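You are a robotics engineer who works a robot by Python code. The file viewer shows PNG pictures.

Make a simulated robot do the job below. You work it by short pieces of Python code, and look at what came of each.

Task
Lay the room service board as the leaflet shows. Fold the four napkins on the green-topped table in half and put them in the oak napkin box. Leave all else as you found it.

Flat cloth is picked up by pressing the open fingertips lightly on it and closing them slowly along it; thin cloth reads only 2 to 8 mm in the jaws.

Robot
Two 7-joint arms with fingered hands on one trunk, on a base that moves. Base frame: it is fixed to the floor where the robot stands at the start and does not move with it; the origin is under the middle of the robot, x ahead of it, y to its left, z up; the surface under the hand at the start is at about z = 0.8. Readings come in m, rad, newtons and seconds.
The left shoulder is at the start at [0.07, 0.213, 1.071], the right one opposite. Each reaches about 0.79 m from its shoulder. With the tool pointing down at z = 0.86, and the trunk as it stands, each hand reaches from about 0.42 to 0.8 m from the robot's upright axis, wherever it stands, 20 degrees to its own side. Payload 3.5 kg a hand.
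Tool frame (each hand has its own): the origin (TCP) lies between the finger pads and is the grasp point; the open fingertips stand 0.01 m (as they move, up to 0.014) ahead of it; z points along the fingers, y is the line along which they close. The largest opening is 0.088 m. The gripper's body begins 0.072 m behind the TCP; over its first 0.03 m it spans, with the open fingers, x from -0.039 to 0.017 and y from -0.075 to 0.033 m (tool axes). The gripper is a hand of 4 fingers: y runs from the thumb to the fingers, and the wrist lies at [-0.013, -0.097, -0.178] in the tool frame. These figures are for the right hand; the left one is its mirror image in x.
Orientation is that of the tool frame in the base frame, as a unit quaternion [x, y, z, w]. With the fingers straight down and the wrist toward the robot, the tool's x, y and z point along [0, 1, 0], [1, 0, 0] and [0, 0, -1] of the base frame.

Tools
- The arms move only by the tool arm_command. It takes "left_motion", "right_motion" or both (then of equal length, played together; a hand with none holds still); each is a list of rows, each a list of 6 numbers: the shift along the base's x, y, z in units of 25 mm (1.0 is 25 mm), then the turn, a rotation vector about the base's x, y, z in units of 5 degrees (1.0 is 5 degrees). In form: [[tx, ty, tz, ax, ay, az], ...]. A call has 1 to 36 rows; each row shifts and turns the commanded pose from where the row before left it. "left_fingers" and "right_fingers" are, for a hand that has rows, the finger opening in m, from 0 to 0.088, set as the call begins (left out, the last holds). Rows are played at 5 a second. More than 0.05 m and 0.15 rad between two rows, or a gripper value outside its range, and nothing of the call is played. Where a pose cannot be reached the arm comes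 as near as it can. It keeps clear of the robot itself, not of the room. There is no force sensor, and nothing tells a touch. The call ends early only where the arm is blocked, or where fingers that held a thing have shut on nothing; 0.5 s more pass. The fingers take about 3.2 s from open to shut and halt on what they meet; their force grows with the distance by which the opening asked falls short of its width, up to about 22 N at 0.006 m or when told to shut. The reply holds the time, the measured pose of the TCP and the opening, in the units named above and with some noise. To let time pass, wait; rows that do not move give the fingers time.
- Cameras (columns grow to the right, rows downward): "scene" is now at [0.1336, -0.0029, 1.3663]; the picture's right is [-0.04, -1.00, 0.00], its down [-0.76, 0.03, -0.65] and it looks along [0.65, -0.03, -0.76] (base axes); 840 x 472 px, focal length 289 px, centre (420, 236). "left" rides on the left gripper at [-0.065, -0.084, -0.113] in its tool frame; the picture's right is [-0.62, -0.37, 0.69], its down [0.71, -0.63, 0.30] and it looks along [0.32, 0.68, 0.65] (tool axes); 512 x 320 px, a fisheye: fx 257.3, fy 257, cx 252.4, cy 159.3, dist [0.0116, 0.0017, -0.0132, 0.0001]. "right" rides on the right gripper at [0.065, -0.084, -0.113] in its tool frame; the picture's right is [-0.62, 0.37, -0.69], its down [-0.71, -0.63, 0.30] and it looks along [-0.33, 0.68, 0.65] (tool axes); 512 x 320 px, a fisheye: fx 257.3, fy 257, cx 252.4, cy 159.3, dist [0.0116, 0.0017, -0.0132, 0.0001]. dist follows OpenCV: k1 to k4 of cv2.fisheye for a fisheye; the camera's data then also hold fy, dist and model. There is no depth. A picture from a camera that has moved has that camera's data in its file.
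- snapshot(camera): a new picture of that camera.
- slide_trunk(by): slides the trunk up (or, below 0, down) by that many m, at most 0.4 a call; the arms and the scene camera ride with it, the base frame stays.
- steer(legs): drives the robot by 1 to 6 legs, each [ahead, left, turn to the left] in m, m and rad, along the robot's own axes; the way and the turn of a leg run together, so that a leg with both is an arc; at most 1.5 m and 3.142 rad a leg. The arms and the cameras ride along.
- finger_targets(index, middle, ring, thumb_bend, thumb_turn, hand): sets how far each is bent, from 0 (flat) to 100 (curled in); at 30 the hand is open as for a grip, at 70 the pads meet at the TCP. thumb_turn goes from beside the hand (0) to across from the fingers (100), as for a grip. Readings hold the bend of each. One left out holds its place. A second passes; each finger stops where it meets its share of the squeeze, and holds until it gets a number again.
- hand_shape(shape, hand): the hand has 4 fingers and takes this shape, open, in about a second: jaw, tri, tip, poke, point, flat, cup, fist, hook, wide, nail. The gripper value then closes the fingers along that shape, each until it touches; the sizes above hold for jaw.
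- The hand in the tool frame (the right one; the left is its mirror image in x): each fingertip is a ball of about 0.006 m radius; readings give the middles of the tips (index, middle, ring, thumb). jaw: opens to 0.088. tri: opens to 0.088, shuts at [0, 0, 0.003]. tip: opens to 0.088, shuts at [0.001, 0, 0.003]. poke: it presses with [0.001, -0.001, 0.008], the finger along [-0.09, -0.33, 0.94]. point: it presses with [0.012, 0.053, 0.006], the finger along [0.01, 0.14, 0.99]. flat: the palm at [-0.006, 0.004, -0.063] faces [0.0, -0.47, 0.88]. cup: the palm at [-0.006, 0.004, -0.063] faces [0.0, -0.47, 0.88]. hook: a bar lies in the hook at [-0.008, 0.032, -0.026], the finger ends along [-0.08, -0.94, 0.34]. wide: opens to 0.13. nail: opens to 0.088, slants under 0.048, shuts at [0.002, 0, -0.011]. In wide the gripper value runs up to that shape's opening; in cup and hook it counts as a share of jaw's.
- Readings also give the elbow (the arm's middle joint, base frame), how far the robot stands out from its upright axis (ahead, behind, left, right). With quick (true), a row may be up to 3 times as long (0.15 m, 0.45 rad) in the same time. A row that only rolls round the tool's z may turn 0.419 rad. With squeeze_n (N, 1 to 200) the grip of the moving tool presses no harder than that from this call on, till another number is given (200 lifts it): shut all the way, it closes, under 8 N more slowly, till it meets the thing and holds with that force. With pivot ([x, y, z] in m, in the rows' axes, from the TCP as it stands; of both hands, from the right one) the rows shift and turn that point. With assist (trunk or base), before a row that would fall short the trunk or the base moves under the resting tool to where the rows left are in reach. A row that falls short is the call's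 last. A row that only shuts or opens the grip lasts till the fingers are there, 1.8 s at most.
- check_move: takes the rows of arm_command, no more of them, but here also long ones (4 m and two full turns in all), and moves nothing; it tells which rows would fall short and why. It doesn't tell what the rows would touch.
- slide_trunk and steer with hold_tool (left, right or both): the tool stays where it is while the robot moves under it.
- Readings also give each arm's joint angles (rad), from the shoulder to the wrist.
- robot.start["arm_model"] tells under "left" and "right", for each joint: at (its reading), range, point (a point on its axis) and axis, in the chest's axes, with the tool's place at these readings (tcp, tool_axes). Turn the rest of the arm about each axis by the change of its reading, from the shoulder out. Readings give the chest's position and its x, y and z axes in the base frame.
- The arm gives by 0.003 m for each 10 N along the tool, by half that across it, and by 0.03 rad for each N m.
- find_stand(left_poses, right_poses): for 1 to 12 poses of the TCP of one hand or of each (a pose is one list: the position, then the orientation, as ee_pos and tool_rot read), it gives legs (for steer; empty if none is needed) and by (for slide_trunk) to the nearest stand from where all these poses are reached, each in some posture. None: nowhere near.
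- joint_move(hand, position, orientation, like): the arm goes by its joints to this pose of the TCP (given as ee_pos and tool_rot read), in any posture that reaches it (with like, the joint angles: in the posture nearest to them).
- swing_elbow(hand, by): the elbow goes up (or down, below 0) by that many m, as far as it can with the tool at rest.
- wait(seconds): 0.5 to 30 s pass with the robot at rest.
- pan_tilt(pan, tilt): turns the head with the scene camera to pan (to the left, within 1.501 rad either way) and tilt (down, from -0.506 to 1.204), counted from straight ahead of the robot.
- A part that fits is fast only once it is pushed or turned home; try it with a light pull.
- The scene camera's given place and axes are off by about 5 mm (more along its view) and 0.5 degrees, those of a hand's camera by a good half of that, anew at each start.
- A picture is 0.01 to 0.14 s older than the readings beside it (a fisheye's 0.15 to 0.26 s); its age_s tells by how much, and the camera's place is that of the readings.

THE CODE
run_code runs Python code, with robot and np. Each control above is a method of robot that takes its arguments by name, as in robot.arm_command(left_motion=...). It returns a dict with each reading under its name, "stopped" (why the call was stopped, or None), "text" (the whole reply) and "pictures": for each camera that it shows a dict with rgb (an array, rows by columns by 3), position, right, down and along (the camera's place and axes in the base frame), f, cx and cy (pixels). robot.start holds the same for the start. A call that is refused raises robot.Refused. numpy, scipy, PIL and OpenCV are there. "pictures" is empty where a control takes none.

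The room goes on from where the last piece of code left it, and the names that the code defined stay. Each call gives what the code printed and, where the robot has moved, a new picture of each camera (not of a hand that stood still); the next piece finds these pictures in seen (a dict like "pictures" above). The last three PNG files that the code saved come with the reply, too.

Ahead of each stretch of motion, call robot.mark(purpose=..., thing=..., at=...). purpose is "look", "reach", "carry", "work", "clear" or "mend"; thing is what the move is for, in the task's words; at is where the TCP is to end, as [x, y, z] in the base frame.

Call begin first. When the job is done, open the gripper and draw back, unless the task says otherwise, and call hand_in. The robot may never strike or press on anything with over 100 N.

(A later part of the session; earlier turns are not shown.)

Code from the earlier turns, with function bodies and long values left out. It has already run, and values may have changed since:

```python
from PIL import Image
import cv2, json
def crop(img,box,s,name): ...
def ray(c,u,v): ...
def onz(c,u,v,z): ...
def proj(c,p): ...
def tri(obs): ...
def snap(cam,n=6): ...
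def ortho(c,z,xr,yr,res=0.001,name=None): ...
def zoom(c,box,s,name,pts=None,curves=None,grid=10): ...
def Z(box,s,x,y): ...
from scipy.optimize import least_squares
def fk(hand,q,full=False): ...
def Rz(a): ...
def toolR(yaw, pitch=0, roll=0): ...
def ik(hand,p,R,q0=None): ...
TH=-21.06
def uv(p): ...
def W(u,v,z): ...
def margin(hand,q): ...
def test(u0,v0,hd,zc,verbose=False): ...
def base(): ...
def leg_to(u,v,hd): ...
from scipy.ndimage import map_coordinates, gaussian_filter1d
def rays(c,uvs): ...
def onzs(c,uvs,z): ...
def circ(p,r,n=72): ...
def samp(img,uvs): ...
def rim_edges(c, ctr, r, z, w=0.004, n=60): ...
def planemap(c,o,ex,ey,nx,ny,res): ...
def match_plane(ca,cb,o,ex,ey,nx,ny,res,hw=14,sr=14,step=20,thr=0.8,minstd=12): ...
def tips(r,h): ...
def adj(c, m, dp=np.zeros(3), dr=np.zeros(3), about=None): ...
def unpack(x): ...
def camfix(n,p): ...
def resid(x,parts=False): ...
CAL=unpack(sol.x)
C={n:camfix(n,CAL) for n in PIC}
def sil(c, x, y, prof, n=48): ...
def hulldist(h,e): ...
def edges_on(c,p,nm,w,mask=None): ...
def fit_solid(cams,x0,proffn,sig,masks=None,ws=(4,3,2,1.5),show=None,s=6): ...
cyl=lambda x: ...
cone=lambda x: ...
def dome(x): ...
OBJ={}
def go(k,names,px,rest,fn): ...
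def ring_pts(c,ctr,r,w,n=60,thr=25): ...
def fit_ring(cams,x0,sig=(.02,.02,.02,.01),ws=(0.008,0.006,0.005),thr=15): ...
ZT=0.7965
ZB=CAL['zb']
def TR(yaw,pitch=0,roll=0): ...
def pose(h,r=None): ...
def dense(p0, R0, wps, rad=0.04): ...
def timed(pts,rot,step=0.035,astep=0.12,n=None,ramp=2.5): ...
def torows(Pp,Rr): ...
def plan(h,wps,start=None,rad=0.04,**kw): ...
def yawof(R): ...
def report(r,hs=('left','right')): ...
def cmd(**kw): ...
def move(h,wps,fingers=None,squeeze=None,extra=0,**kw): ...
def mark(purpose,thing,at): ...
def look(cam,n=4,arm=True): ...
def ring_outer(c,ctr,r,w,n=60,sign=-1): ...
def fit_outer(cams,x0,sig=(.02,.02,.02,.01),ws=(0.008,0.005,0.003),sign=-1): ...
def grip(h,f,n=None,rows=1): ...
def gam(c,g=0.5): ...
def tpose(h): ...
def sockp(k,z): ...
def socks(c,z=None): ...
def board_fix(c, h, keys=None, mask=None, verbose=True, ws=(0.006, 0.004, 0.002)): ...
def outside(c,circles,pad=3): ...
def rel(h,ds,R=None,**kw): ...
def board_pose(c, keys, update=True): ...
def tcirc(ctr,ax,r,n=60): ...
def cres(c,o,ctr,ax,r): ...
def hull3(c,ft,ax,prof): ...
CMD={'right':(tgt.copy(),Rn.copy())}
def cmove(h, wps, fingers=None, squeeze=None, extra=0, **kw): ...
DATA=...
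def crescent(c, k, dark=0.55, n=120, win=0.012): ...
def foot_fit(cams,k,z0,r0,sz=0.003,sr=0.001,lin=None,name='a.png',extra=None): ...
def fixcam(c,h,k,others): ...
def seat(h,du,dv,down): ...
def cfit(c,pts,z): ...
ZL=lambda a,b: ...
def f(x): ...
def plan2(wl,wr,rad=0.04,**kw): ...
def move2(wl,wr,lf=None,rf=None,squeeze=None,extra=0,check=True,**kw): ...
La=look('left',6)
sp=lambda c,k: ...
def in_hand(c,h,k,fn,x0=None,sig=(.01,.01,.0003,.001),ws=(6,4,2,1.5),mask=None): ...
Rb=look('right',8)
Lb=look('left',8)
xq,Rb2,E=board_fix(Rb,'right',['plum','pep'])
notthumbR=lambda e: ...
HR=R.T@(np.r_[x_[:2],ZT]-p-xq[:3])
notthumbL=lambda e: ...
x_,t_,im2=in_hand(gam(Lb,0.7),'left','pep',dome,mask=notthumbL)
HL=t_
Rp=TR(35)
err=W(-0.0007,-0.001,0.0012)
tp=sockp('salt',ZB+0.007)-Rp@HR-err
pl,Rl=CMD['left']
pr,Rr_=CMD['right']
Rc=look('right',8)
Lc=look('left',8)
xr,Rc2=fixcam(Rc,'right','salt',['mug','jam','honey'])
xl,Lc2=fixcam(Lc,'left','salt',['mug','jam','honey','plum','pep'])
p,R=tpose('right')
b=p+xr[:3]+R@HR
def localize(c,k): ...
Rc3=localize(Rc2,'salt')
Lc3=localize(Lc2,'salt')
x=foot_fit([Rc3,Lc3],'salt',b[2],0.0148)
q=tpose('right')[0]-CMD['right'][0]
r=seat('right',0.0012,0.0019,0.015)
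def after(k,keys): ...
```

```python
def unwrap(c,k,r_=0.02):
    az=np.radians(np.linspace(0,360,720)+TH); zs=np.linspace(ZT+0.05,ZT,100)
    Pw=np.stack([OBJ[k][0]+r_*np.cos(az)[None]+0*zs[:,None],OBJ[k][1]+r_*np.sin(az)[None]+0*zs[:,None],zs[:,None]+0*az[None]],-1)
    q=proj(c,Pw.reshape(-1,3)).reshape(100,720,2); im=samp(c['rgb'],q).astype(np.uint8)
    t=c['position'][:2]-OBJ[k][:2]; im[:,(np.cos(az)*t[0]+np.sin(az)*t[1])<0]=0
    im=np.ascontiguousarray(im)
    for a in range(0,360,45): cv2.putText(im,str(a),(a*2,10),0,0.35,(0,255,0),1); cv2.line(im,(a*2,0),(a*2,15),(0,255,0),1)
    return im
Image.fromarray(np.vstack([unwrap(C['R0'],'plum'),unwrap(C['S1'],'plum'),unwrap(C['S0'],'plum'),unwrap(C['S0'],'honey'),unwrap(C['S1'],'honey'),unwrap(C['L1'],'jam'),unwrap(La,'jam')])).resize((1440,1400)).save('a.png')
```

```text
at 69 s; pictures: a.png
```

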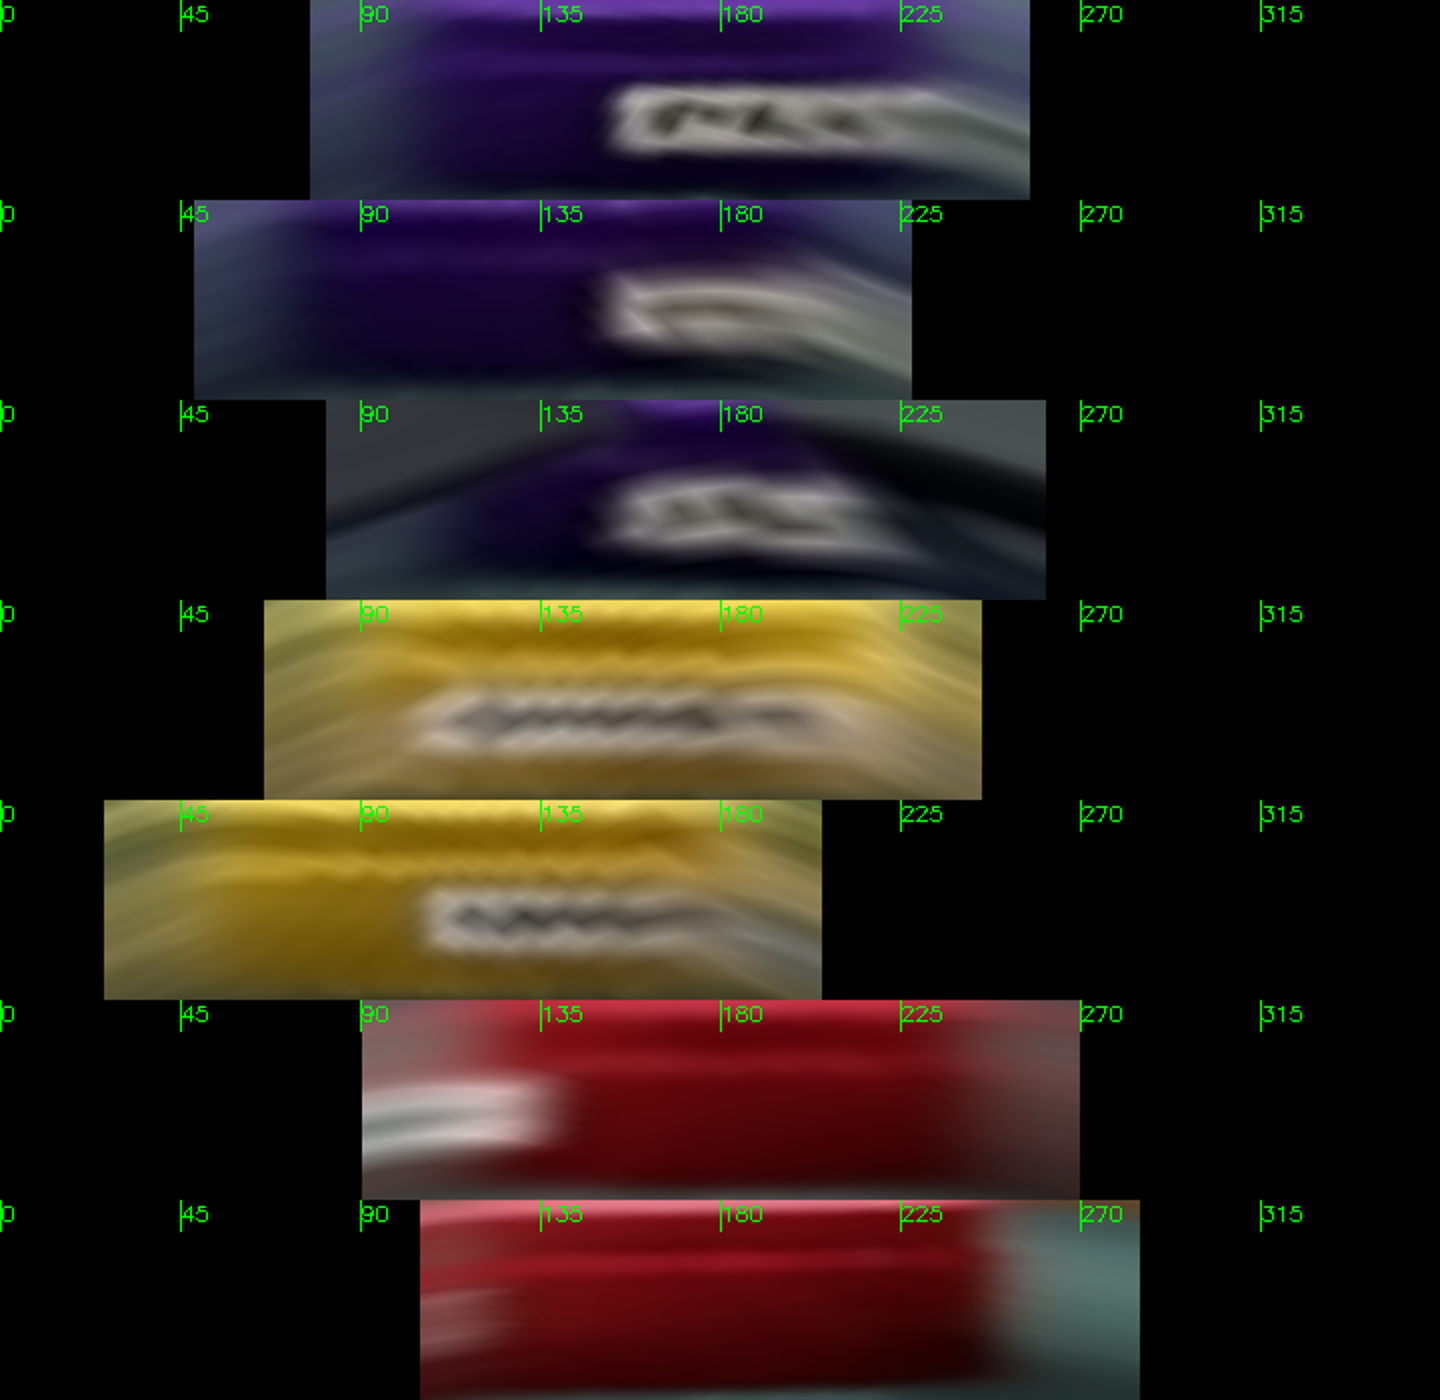

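```python
pr,Rr_=CMD['right']
mark('clear','salt shaker',pr+[0,0,0.06])
r=grip('right',0.048)
g=W(0.6995,-0.0445,0.8245)-TR(22)@[-0.001,0.002,0]-W(0,-0.0015,0.0005)
mark('reach','plum jar',g)
wps=[(pr+[0,0,0.07],Rr_,0.03),(W(0.675,0.07,0.925),None,0.08),(g+[0,0,0.085],TR(22),0.04),(g,TR(22))]
r=cmove('right',wps,fingers=0.062)
Ra=look('right',6)
OBJ['plum'][2:]=[0.0198,0.046]
jar=lambda x:[(ZT,x[2]),(ZT+0.032,x[2]),(ZT+x[3],x[2]-0.001)]
x_,t_,im=in_hand(gam(Ra,0.7),'right','plum',jar,mask=lambda e:~((e[:,0]>205)&(e[:,1]>243)))
Image.fromarray(np.hstack([zoom(gam(Ra,0.7),(160,130,310,290),5,None),cv2.resize(im,(800,800))])).save('a.png')
```

```text
t 70.7 stopped None
right uvz [0.6891 0.2481 0.847 ] yaw 34.7 tilt 0.6 gap 0.0475 q [2.231, 0.211, 0.471, 1.918, 0.154, 0.171, -0.621]
[[0.007, 0.0304, 0.0035], [-0.0065, 0.0302, 0.0031], [-0.0206, -0.005, -0.0474], [0.0002, -0.0307, 0.0025]] [48.0, 48.0, 96.0, 48.0, 100.0]
t 74.7 stopped None
right uvz [ 0.697  -0.0437  0.824 ] yaw 22.2 tilt 0.6 gap 0.0619 q [2.337, 0.813, 0.031, 1.745, -0.007, -0.099, -1.11]
plum foot in tool [-0.0004  0.0036  0.0275] r,h [0.02   0.0455]
at 75 s; pictures: scene, right, a.png
```

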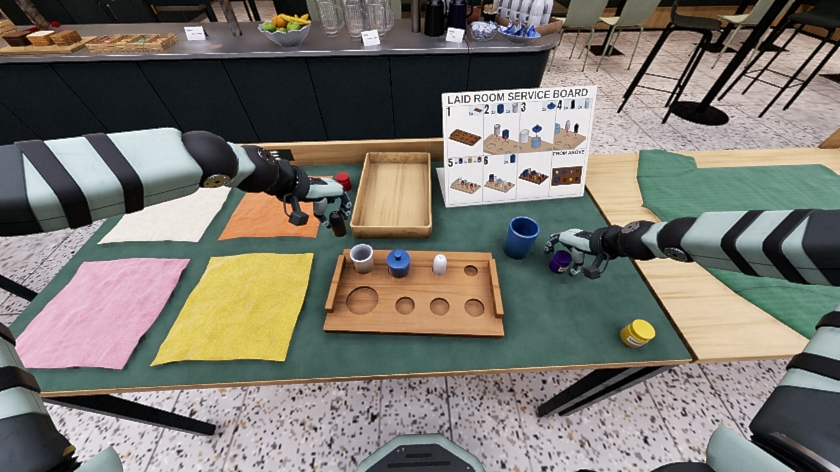

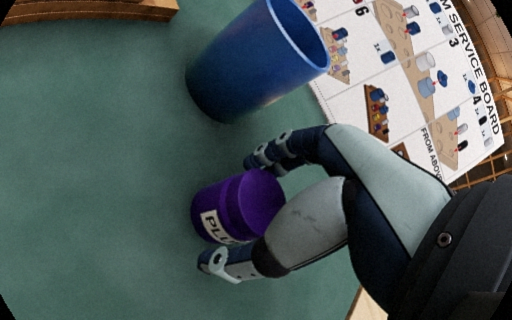

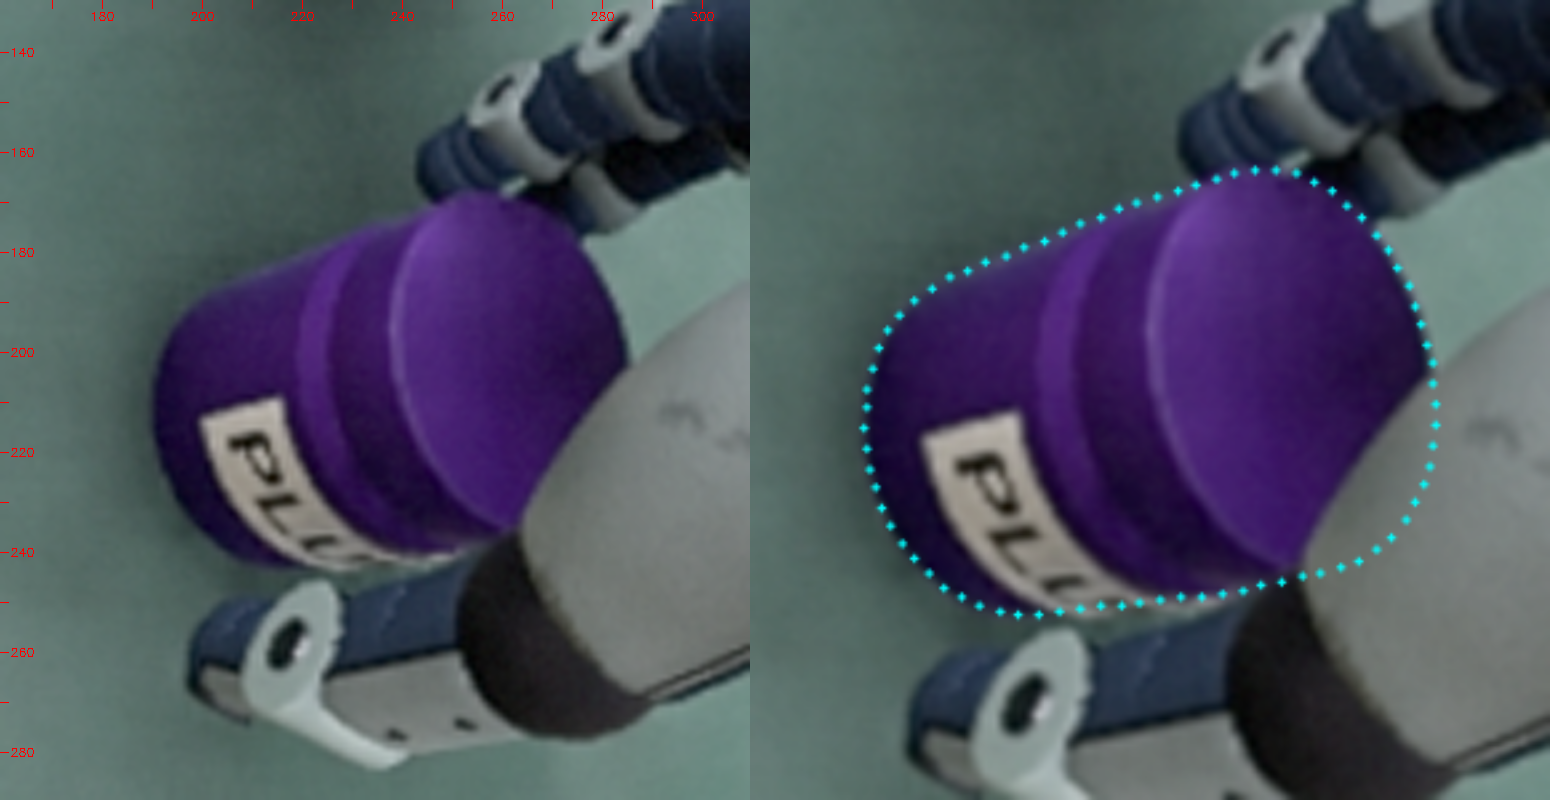

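```python
r=grip('right',0.0,12)
Rb=look('right',6)
x_,HR,im=in_hand(gam(Rb,0.7),'right','plum',jar,mask=lambda e:~((e[:,0]>200)&(e[:,1]>228)))
Rp=TR(-35); err=W(-0.0015,0.003,0.001); tp=sockp('pep',ZB+0.008)-Rp@HL-err
pl,Rl=CMD['left'];pr,Rr_=CMD['right']
mark('carry','pepper shaker',tp+[0,0,-0.015])
r=move2([(W(0.71,0.30,0.95),None,0.06),(tp+[0,0,0.075],Rp,0.04),(tp,Rp)],[(pr+[0,0,0.06],None,0.03),(W(0.655,-0.02,0.925),TR(20))])
Rc=look('right',8);Lc=look('left',8);Sc=look('scene',8)
xl,Lc2=fixcam(Lc,'left','pep',['plum','honey']); xr,Rc2=fixcam(Rc,'right','pep',['plum','honey'])
p,R=tpose('left'); b=p+xl[:3]+R@HL; print('predicted',uv(b-sockp('pep',0))*1000,(b[2]-ZB)*1000)
Image.fromarray(np.hstack([zoom(gam(Lc,0.6),(270,170,350,260),8,None),cv2.resize(zoom(gam(Rc,0.6),np.r_[proj(Rc2,sockp('pep',ZB))[0]-[25,28],proj(Rc2,sockp('pep',ZB))[0]+[25,28]],13,None),(640,720))])).save('b.png')
```

```text
t 76.8 stopped None
right uvz [ 0.6969 -0.0438  0.8238] yaw 22.2 tilt 0.6 gap 0.0308 q [2.337, 0.813, 0.031, 1.745, -0.007, -0.099, -1.11]
[[0.0082, 0.0197, 0.0034], [-0.0071, 0.0204, 0.0026], [-0.0205, -0.0058, -0.049], [-0.0004, -0.0236, 0.0026]] [57.0, 58.0, 97.0, 55.0, 100.0]
plum foot in tool [-0.0004  0.003   0.0273] r,h [0.0198 0.0452]
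t 80.6 stopped None
left uvz [0.6889 0.1695 0.8624] yaw -35.1 tilt 0.1 gap 0.0207 q [2.033, -0.192, 0.925, 1.48, 0.585, 0.079, -0.41]
right uvz [ 0.6547 -0.0217  0.9247] yaw 19.9 tilt 0.6 gap 0.0306 q [2.806, 0.782, -0.089, 2.026, 0.192, -0.138, -0.995]
hand error uvz mm [-2.834  -1.615  -0.4148] rot deg [-0.0301 -0.0482  0.1803] sd [0.3453 0.3619 0.4813] {'plum': 72, 'pep': 36} med res 0.14725874459788038
hand error uvz mm [-0.8562 -1.7759  0.4803] rot deg [-0.0916 -0.0339 -0.0268] sd [1.2164 0.8549 1.6493] {'plum': 61, 'honey': 17, 'pep': 38} med res 0.1585590472054708
predicted [-1.3629 -4.2474] 6.158826510214488
at 81 s; pictures: scene, right, left, b.png
```

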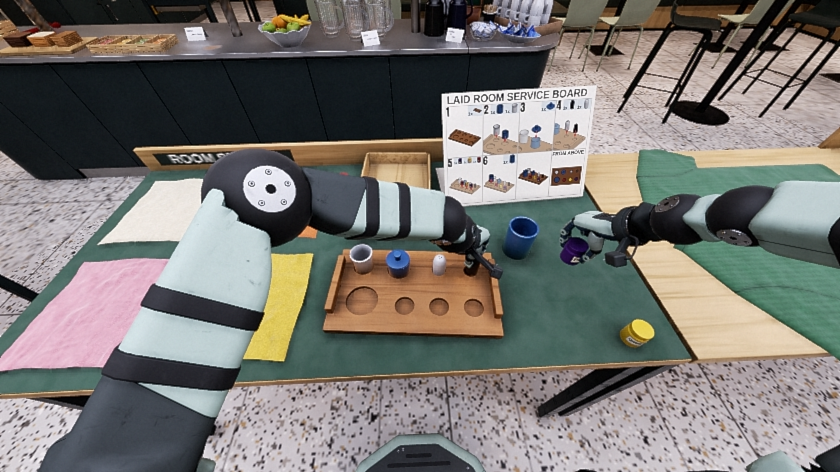

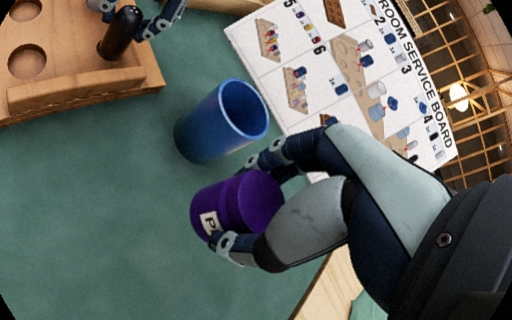

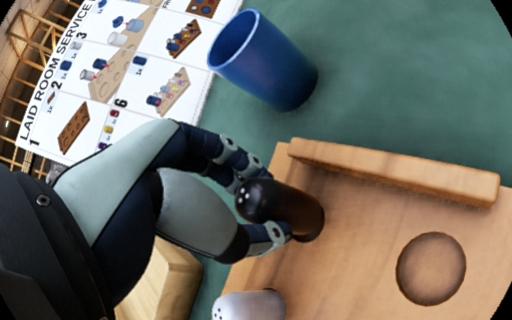

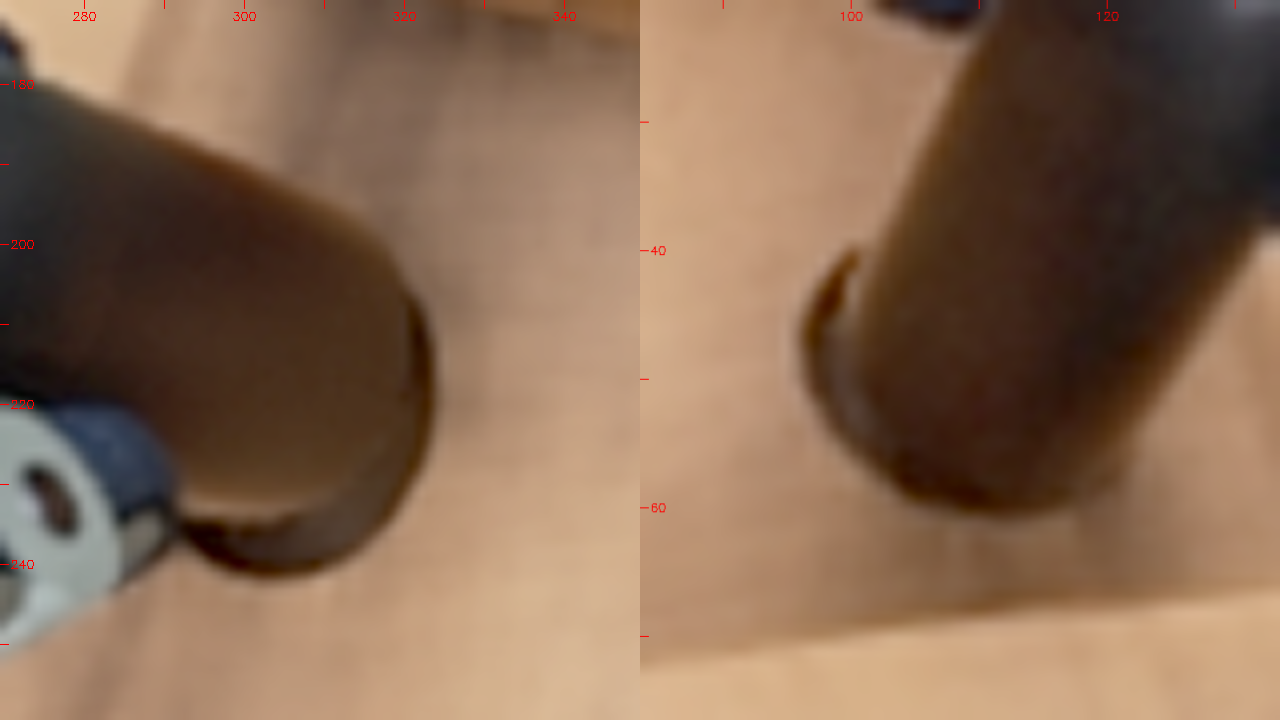

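```python
DATA['left'].append((r['left_joint angles'],xl[:3],base()[2]))
def domez(x):
    r_=x[2];h=x[3];z0=x[4]; return [(z0,r_),(z0+h-r_,r_)]+[(z0+h-r_+r_*np.sin(a),r_*np.cos(a)) for a in np.radians([20,40,60,80])]
mL=lambda e:notthumbL(e)&~((e[:,0]>319)&(e[:,1]>205))&~((e[:,0]>308)&(e[:,1]>222))
mR=lambda e:(e[:,1]<52)&~((e[:,0]>130)&(e[:,1]>25))&~((e[:,0]<114)&(e[:,1]<25))
x,im=fit_solid([gam(Lc2,0.6),gam(Rc2,0.6)],np.r_[b[:2],0.0145,0.0605,b[2]],domez,(.005,.005,.0004,.0007,.003),[mL,mR],ws=(2.5,2,1.5))
print(uv(x[:2]-sockp('pep',0)[:2])*1000,x[2:4],(x[4]-ZB)*1000)
ims=[cv2.resize(zoom(gam(c,0.6),bx,s,None,curves=[sil(c,x[0],x[1],domez(x),90)[0],proj(c,circ(sockp('pep',ZB),0.0164,50))]),(700,700)) for c,bx,s in [(Lc2,(225,160,335,270),7),(Rc2,(85,0,155,70),10)]]
Image.fromarray(np.hstack(ims)).save('a.png')
```

```text
[-1.9922 -4.7428] [0.0141 0.0605] 7.528815798248267
at 81 s; pictures: a.png
```

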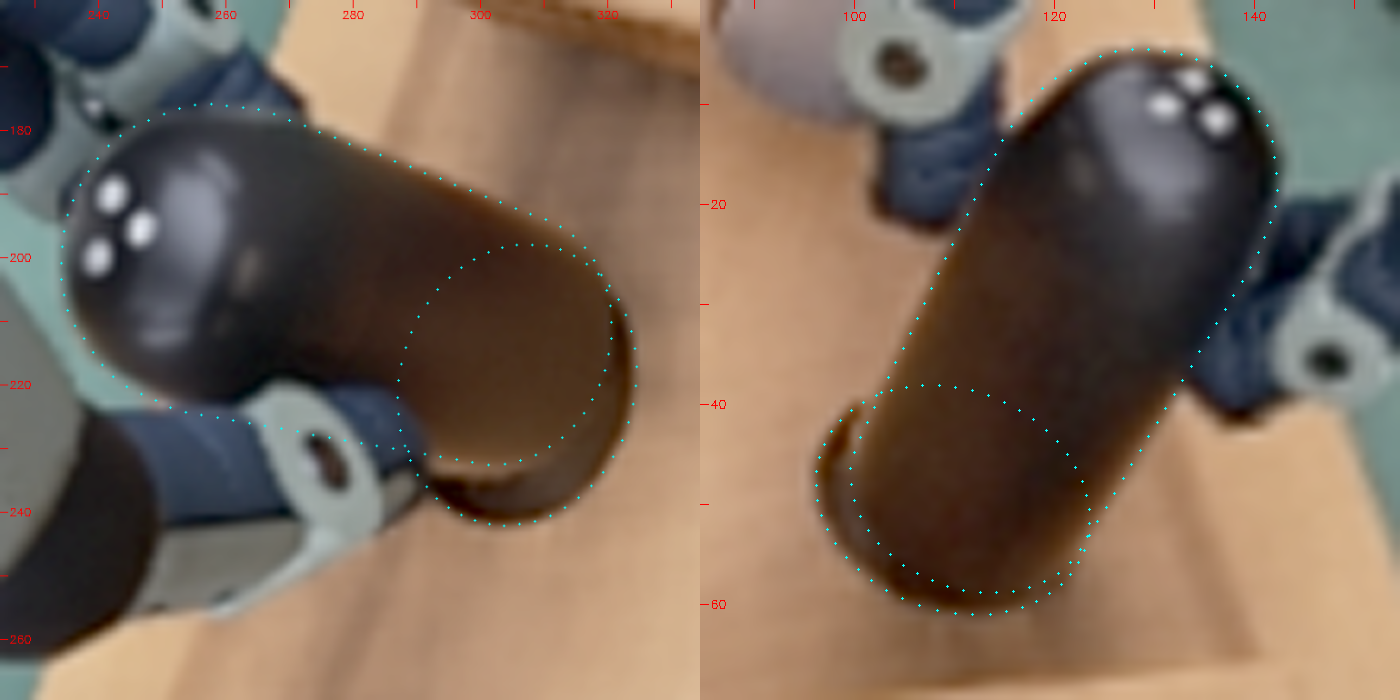

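```python
pl,Rl=CMD['left']
r=cmove('left',[(pl+W(0.0018,0.004,-0.004),Rl)],n=3)
Rc=look('right',8);Lc=look('left',8)
xl,Lc2=fixcam(Lc,'left','pep',['plum','honey']); xr,Rc2=fixcam(Rc,'right','pep',['plum','honey'])
p2,R2=tpose('left'); HL=R.T@(sockp('pep',ZB+0.0073)+W(-0.0018,-0.004,0)-p-DATA['left'][-1][1]); b=p2+xl[:3]+R2@HL; print('predicted',uv(b-sockp('pep',0))*1000,(b[2]-ZB)*1000)
x=np.r_[b[:2],0.0146,0.0605,b[2]]
ims=[cv2.resize(zoom(gam(c,0.6),bx,s,None,curves=[sil(c,x[0],x[1],domez(x),50)[0]]),(700,700)) for c,bx,s in [(Lc2,(265,170,335,250),10),(Rc2,(85,20,135,70),14)]]
Image.fromarray(np.hstack(ims)).save('a.png')
```

```text
t 81.5 stopped None
left uvz [0.69   0.1728 0.8586] yaw -35.1 tilt 0.1 gap 0.0207 q [2.026, -0.185, 0.916, 1.485, 0.574, 0.086, -0.417]
hand error uvz mm [-2.3549 -0.5422  0.7072] rot deg [-0.0284 -0.0319 -0.0014] sd [0.3044 0.3203 0.4636] {'plum': 72, 'pep': 39} med res 0.15007986110094082
hand error uvz mm [-0.7015 -1.4632  0.407 ] rot deg [-0.0703  0.0193 -0.0464] sd [1.1827 0.8077 1.5339] {'plum': 61, 'honey': 17, 'pep': 41} med res 0.14303278699161043
predicted [-0.3521  0.3971] 4.623390289129725
at 82 s; pictures: scene, left, a.png
```

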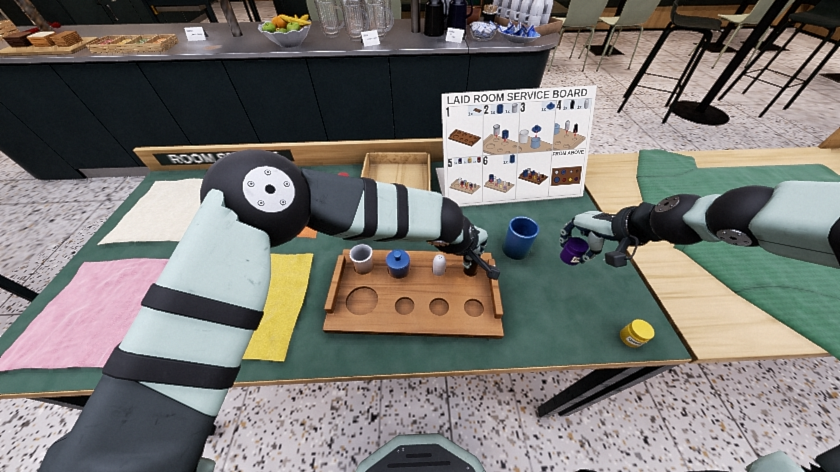

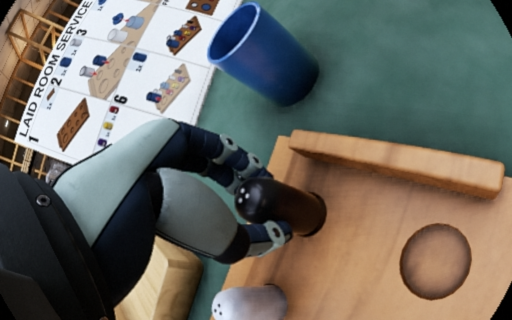

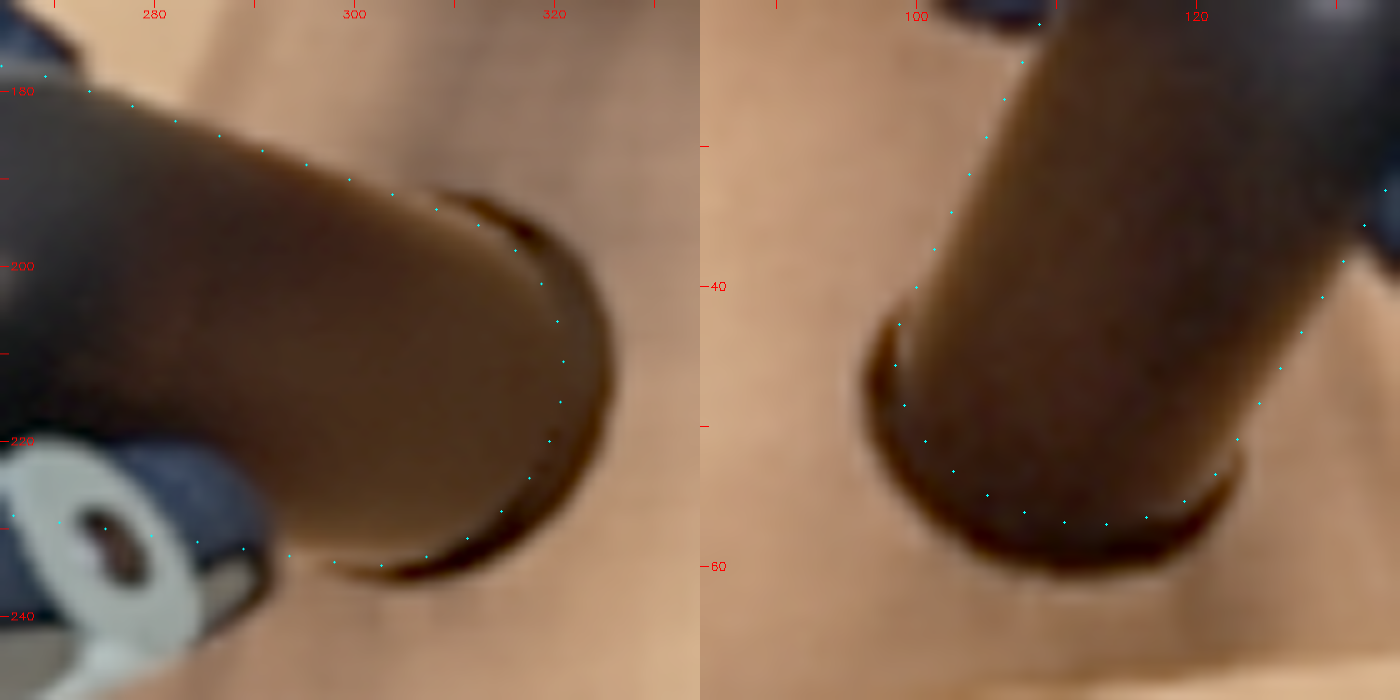

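```python
r=seat('left',0.0002,-0.0003,0.012)
after('pep',['mug','jam','honey','plum'])
```

```text
t 82.8 stopped None
left uvz [0.6904 0.1731 0.8463] yaw -35.1 tilt 0.1 gap 0.0213 q [1.998, -0.194, 0.899, 1.475, 0.56, 0.105, -0.422]
lag uvz mm [-0.5645  0.3163 -0.5281]
board turn deg -2.10 res mm 0.17448842941195086
{'cream': [7.3, -3.5], 'plum': [-1.9, 0.6]}
at 83 s; pictures: scene, left, a.png
```

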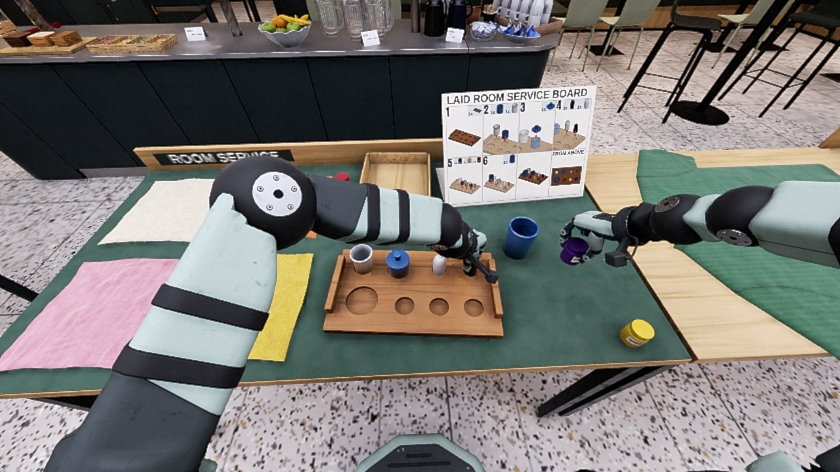

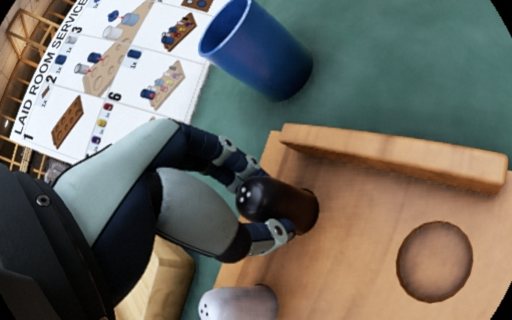

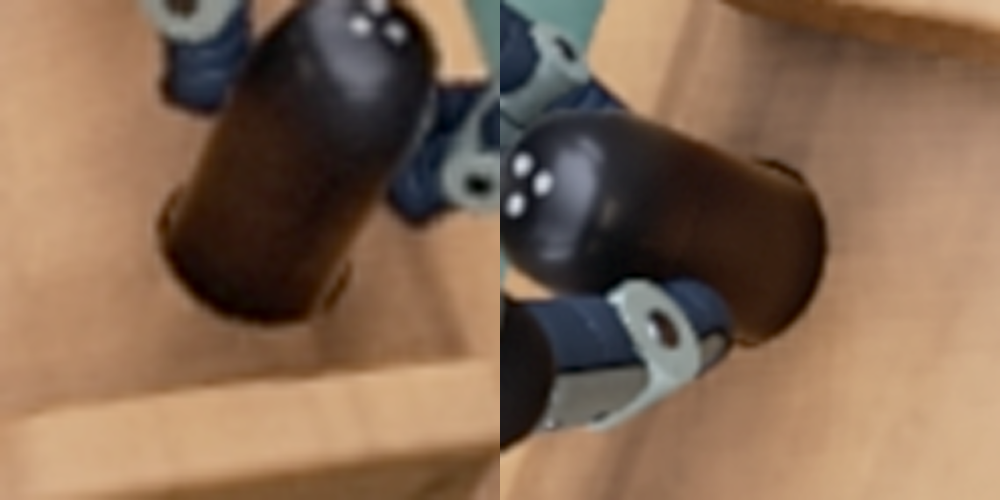

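```python
pl,Rl=CMD['left'];pr,Rr_=CMD['right']
mark('clear','pepper shaker',W(0.68,0.385,0.955))
r=grip('left',0.046)
Rp=TR(-10); err=W(-0.0005,-0.0015,0.0012); tp=sockp('plum',ZB+0.007)-Rp@HR-err
mark('carry','plum jar',tp+[0,0,-0.015])
wl=[(pl+[0,0,0.09],Rl,0.04),(W(0.68,0.385,0.955),TR(-60))]
wr=[(W(0.61,0.08,0.92),None,0.05),(tp+[0,0,0.06],Rp,0.04),(tp,Rp)]
a=plan2(wl,wr); n=len(a['left_motion'])
a['right_motion']=[[0]*6]*4+a['right_motion']; a['left_motion']=a['left_motion']+[[0]*6]*4
print(robot.check_move(**a)['text'])
def trace(a,h):
    p0,R0_=CMD[h]; Pp=p0+np.cumsum(np.array(a[h+'_motion'])[:,:3],0)*0.025; return np.array([np.r_[uv(q),q[2]] for q in Pp])
print(np.hstack([trace(a,'left'),trace(a,'right')]))
```

```text
t 84.3 stopped None
left uvz [0.6903 0.1731 0.8466] yaw -35.1 tilt 0.1 gap 0.0458 q [2.0, -0.194, 0.899, 1.475, 0.562, 0.103, -0.422]
[[-0.0067, 0.0294, 0.0042], [0.0068, 0.0295, 0.0027], [0.0212, -0.0056, -0.0467], [-0.0008, -0.0297, 0.0035]] [49.0, 49.0, 95.0, 49.0, 100.0]
every row is in reach
left fingertips at the last pose, as now bent (base frame): [[0.769, 0.088, 0.95], [0.783, 0.09, 0.951], [0.791, 0.127, 1.001], [0.766, 0.147, 0.951]]
right fingertips at the last pose, as now bent (base frame): [[0.635, -0.051, 0.842], [0.627, -0.064, 0.842], [0.6, -0.064, 0.9], [0.593, -0.035, 0.843]]
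[[ 0.691   0.1728  0.8536  0.655  -0.02    0.925 ]
 [ 0.691   0.1728  0.8738  0.655  -0.02    0.925 ]
 [ 0.6909  0.1736  0.9074  0.655  -0.02    0.925 ]
 [ 0.69    0.1915  0.9345  0.655  -0.02    0.925 ]
 [ 0.6883  0.2241  0.9412  0.6525 -0.0145  0.9247]
 [ 0.6866  0.2576  0.9441  0.6451  0.002   0.9239]
 [ 0.6849  0.2912  0.947   0.6328  0.0294  0.9225]
 [ 0.6831  0.3247  0.9498  0.621   0.0571  0.9209]
 [ 0.6814  0.3582  0.9527  0.6112  0.0855  0.9186]
 [ 0.6803  0.3783  0.9544  0.6034  0.1144  0.9155]
 [ 0.68    0.385   0.955   0.5973  0.1437  0.9117]
 [ 0.68    0.385   0.955   0.5922  0.1698  0.8989]
 [ 0.68    0.385   0.955   0.5902  0.1799  0.8712]
 [ 0.68    0.385   0.955   0.5901  0.18    0.8532]
 [ 0.68    0.385   0.955   0.5901  0.18    0.8471]]
at 84 s; pictures: scene, left
```

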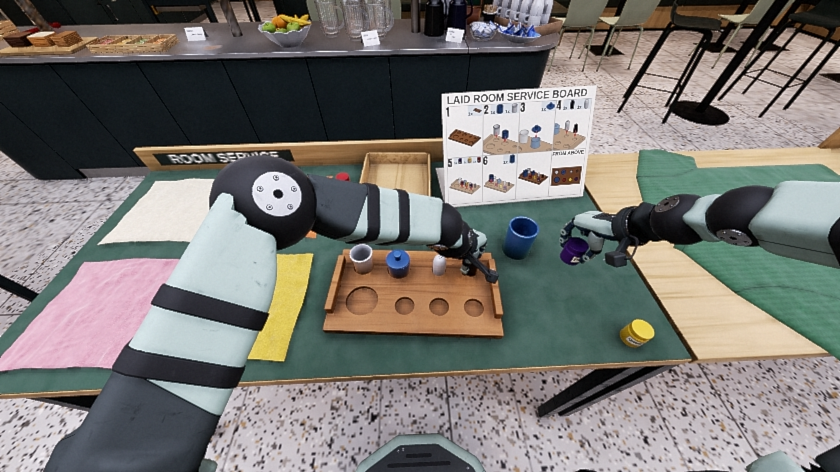

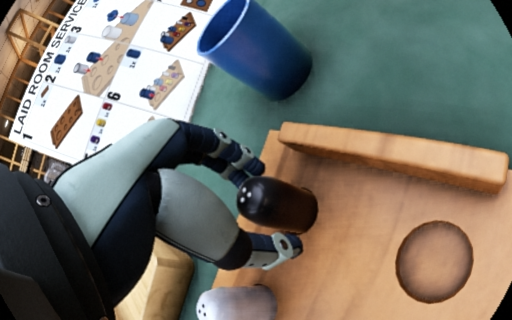

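```python
r=cmd(**a); CMD['left']=(wl[-1][0],wl[-1][1]); CMD['right']=(tp,Rp)
Rc=look('right',8);Lc=look('left',8);Sc=look('scene',8)
xr,Rc2=fixcam(Rc,'right','plum',['honey','jam']); xl,Lc2=fixcam(Lc,'left','plum',['mug','jam','honey'])
p,R=tpose('right'); b=p+xr[:3]+R@HR; print('predicted',uv(b-sockp('plum',0))*1000,(b[2]-ZB)*1000)
def views(k,cams,x,fn,name='a.png',g=0.6):
    ims=[]
    for c in cams:
        q=proj(c,circ(sockp(k,ZB),CAL['sock'][k][2],60)); m=q.mean(0); hw=np.ptp(q,axis=0).max()*1.0; s=int(300/hw)+1
        bx=(int(m[0]-hw),int(m[1]-hw),int(m[0]-hw)+int(2*hw),int(m[1]-hw)+int(2*hw))
        im=zoom(gam(c,g),bx,s,None,curves=[q,sil(c,x[0],x[1],fn(x),70)[0]]); print(bx,s); ims.append(im)
    H=max(i.shape[0] for i in ims); Image.fromarray(np.hstack([np.pad(i,((0,H-i.shape[0]),(0,0),(0,0))) for i in ims])).save(name)
jarz=lambda x:[(x[4],x[2]),(x[4]+0.032,x[2]),(x[4]+x[3],x[2]-0.001)]
views('plum',[Rc2,Lc2,Sc],np.r_[b[:2],0.02,0.0455,b[2]],jarz)
```

```text
t 88.5 stopped None
left uvz [0.6799 0.3853 0.9538] yaw -60.1 tilt 0.0 gap 0.046 q [2.32, 0.545, 0.773, 1.864, 0.379, -0.309, -1.154]
right uvz [0.5895 0.179  0.8466] yaw -10.0 tilt 0.4 gap 0.0302 q [2.423, -0.093, 0.478, 2.388, 0.628, 0.466, 0.665]
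hand error uvz mm [-0.3334  1.0802  1.43  ] rot deg [ 0.2912  0.6189 -0.011 ] sd [0.3727 0.4403 0.6818] {'honey': 72, 'jam': 72, 'plum': 34} med res 0.18212905061785642
hand error uvz mm [-1.7836  1.7234  0.4097] rot deg [ 0.0921 -0.0112  0.0253] sd [0.7839 0.6403 0.6857] {'mug': 72, 'jam': 72, 'honey': 72, 'plum': 41} med res 0.1683415133524328
predicted [-0.6165  1.4372] 6.716141623729799
(150, 155, 270, 275) 5
(350, 14, 410, 74) 10
(454, 287, 493, 326) 16
at 88 s; pictures: scene, right, left, a.png
```

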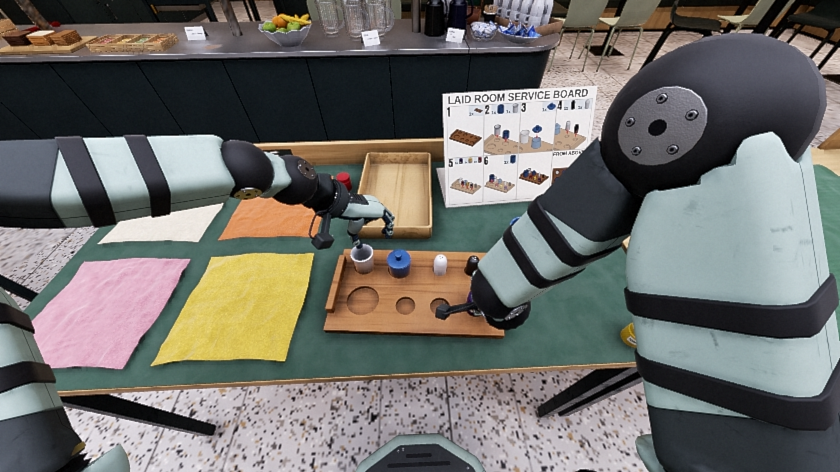

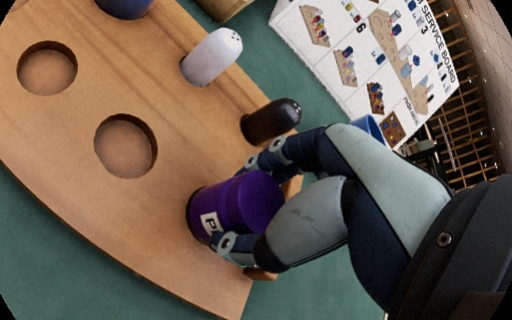

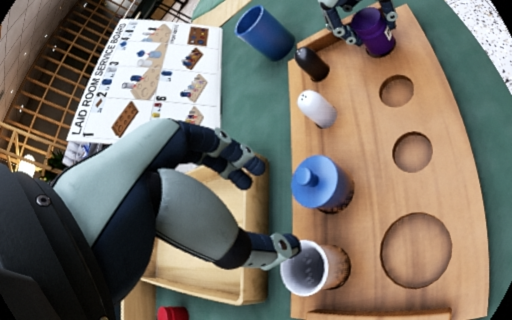

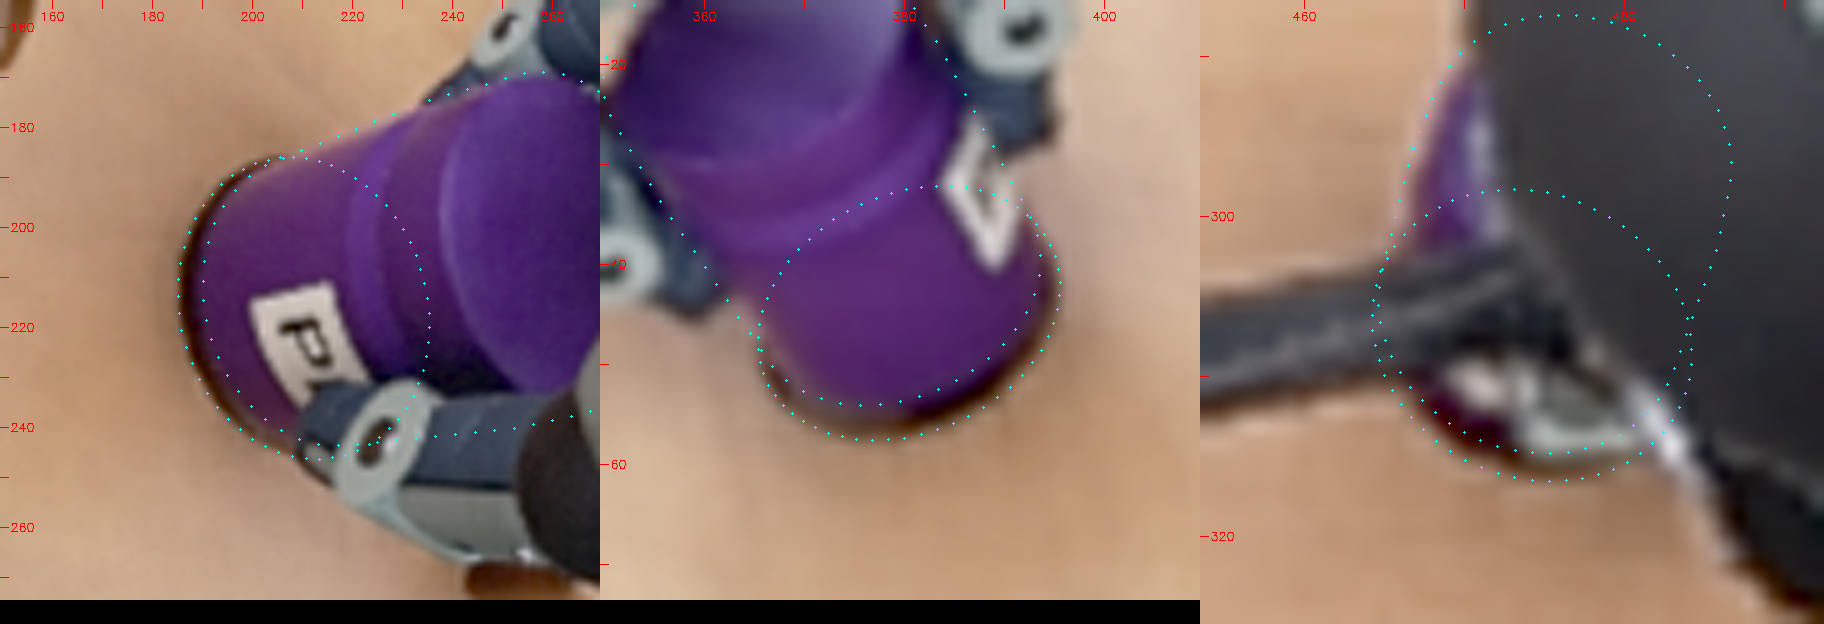

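```python
DATA['right'].append((r['right_joint angles'],xr[:3],base()[2]))
def colour_edges(c,x,fn,key,w=3,n=90):
    # outline of a coloured piece, from the fall of its colour going outward
    f=key(gam(c,0.6)['rgb'].astype(float)); p,nm,h=sil(c,x[0],x[1],fn(x),n); ts=np.linspace(-w,w,8*w+1); q=p[:,None]+ts[None,:,None]*nm[:,None]
    d=-gaussian_filter1d(samp(f,q),2,axis=1,order=1); j=d.argmax(1); i=np.arange(n); e=q[i,j]
    ok=(j>1)&(j<len(ts)-2)&(d[i,j]>1.2)&(e[:,1]>2)&(e[:,1]<317)&(e[:,0]>2)&(e[:,0]<c['rgb'].shape[1]-3); return e[ok]
def fit_col(cams,masks,x0,fn,key,sig):
    x=np.array(x0)
    for w in (3,2,2):
        E=[colour_edges(c,x,fn,key,w) for c in cams]; E=[e[m(e)] for e,m in zip(E,masks)]
        f=lambda y:np.concatenate([hulldist(sil(c,y[0],y[1],fn(y))[2],e)/0.5 for c,e in zip(cams,E)]+[(y-x0)/np.array(sig)])
        so=least_squares(lambda d:f(x+d*0.01-0.01),np.ones(len(x)),diff_step=0.01,loss='cauchy'); x=x+so.x*0.01-0.01
    return x,E
Rc3=localize(Rc2,'plum');Lc3=localize(Lc2,'plum')
x,E=fit_col([Rc3,Lc3],[lambda e:(e[:,0]<232)&~((e[:,0]>206)&(e[:,1]>228)),lambda e:(e[:,1]>40)],np.r_[b[:2],0.02,0.0455,b[2]],jarz,lambda a:a[...,2]-a[...,1],(.005,.005,.0005,.0005,.003))
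print(uv(x[:2]-sockp('plum',0)[:2])*1000,x[2:4],(x[4]-ZB)*1000,[len(e) for e in E])
views('plum',[Rc3,Lc3],x,jarz)
```

```text
local [ 0.3697 -0.3795] 0.41 59
 local [ 0.2637 -0.2175] 0.06 64
[-1.8066  3.761 ] [0.0183 0.0455] 4.336832141477509 [34, 32]
(151, 155, 271, 275) 5
(349, 14, 409, 74) 10
at 88 s; pictures: a.png
```

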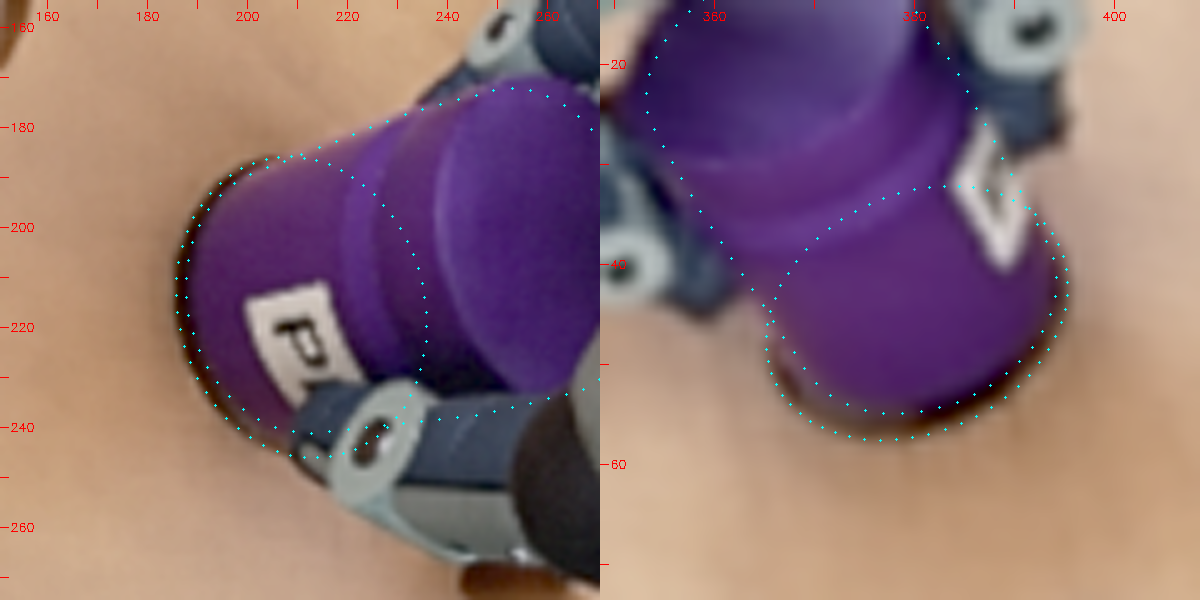

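```python
def keyed(c):
    d=dict(c); g=gam(c,0.6)['rgb'].astype(float); o=g.copy(); o[...,0]=np.clip(0.6*g[...,0]+0.55*g[...,2],0,255); o[...,2]=g[...,2]*0.7; d['rgb']=o.astype(np.uint8); return d
x=foot_fit([keyed(Rc3),keyed(Lc3)],'plum',b[2],0.02,sz=0.002,sr=0.0002)
a=zoom(gam(Rc3,0.5),(178,175,238,250),10,None,curves=[proj(Rc3,circ(x[:3],x[3],40))]); b_=zoom(gam(Lc3,0.5),(360,25,400,62),20,None,curves=[proj(Lc3,circ(x[:3],x[3],40))])
Image.fromarray(np.hstack([a[:740],b_])).save('b.png')
```

```text
foot-socket uv mm [-0.913   7.8165] h 5.8 r 14.62 sd [0.2173 0.3959 0.4637 0.1671] [58, 44]
at 88 s; pictures: a.png, b.png
```

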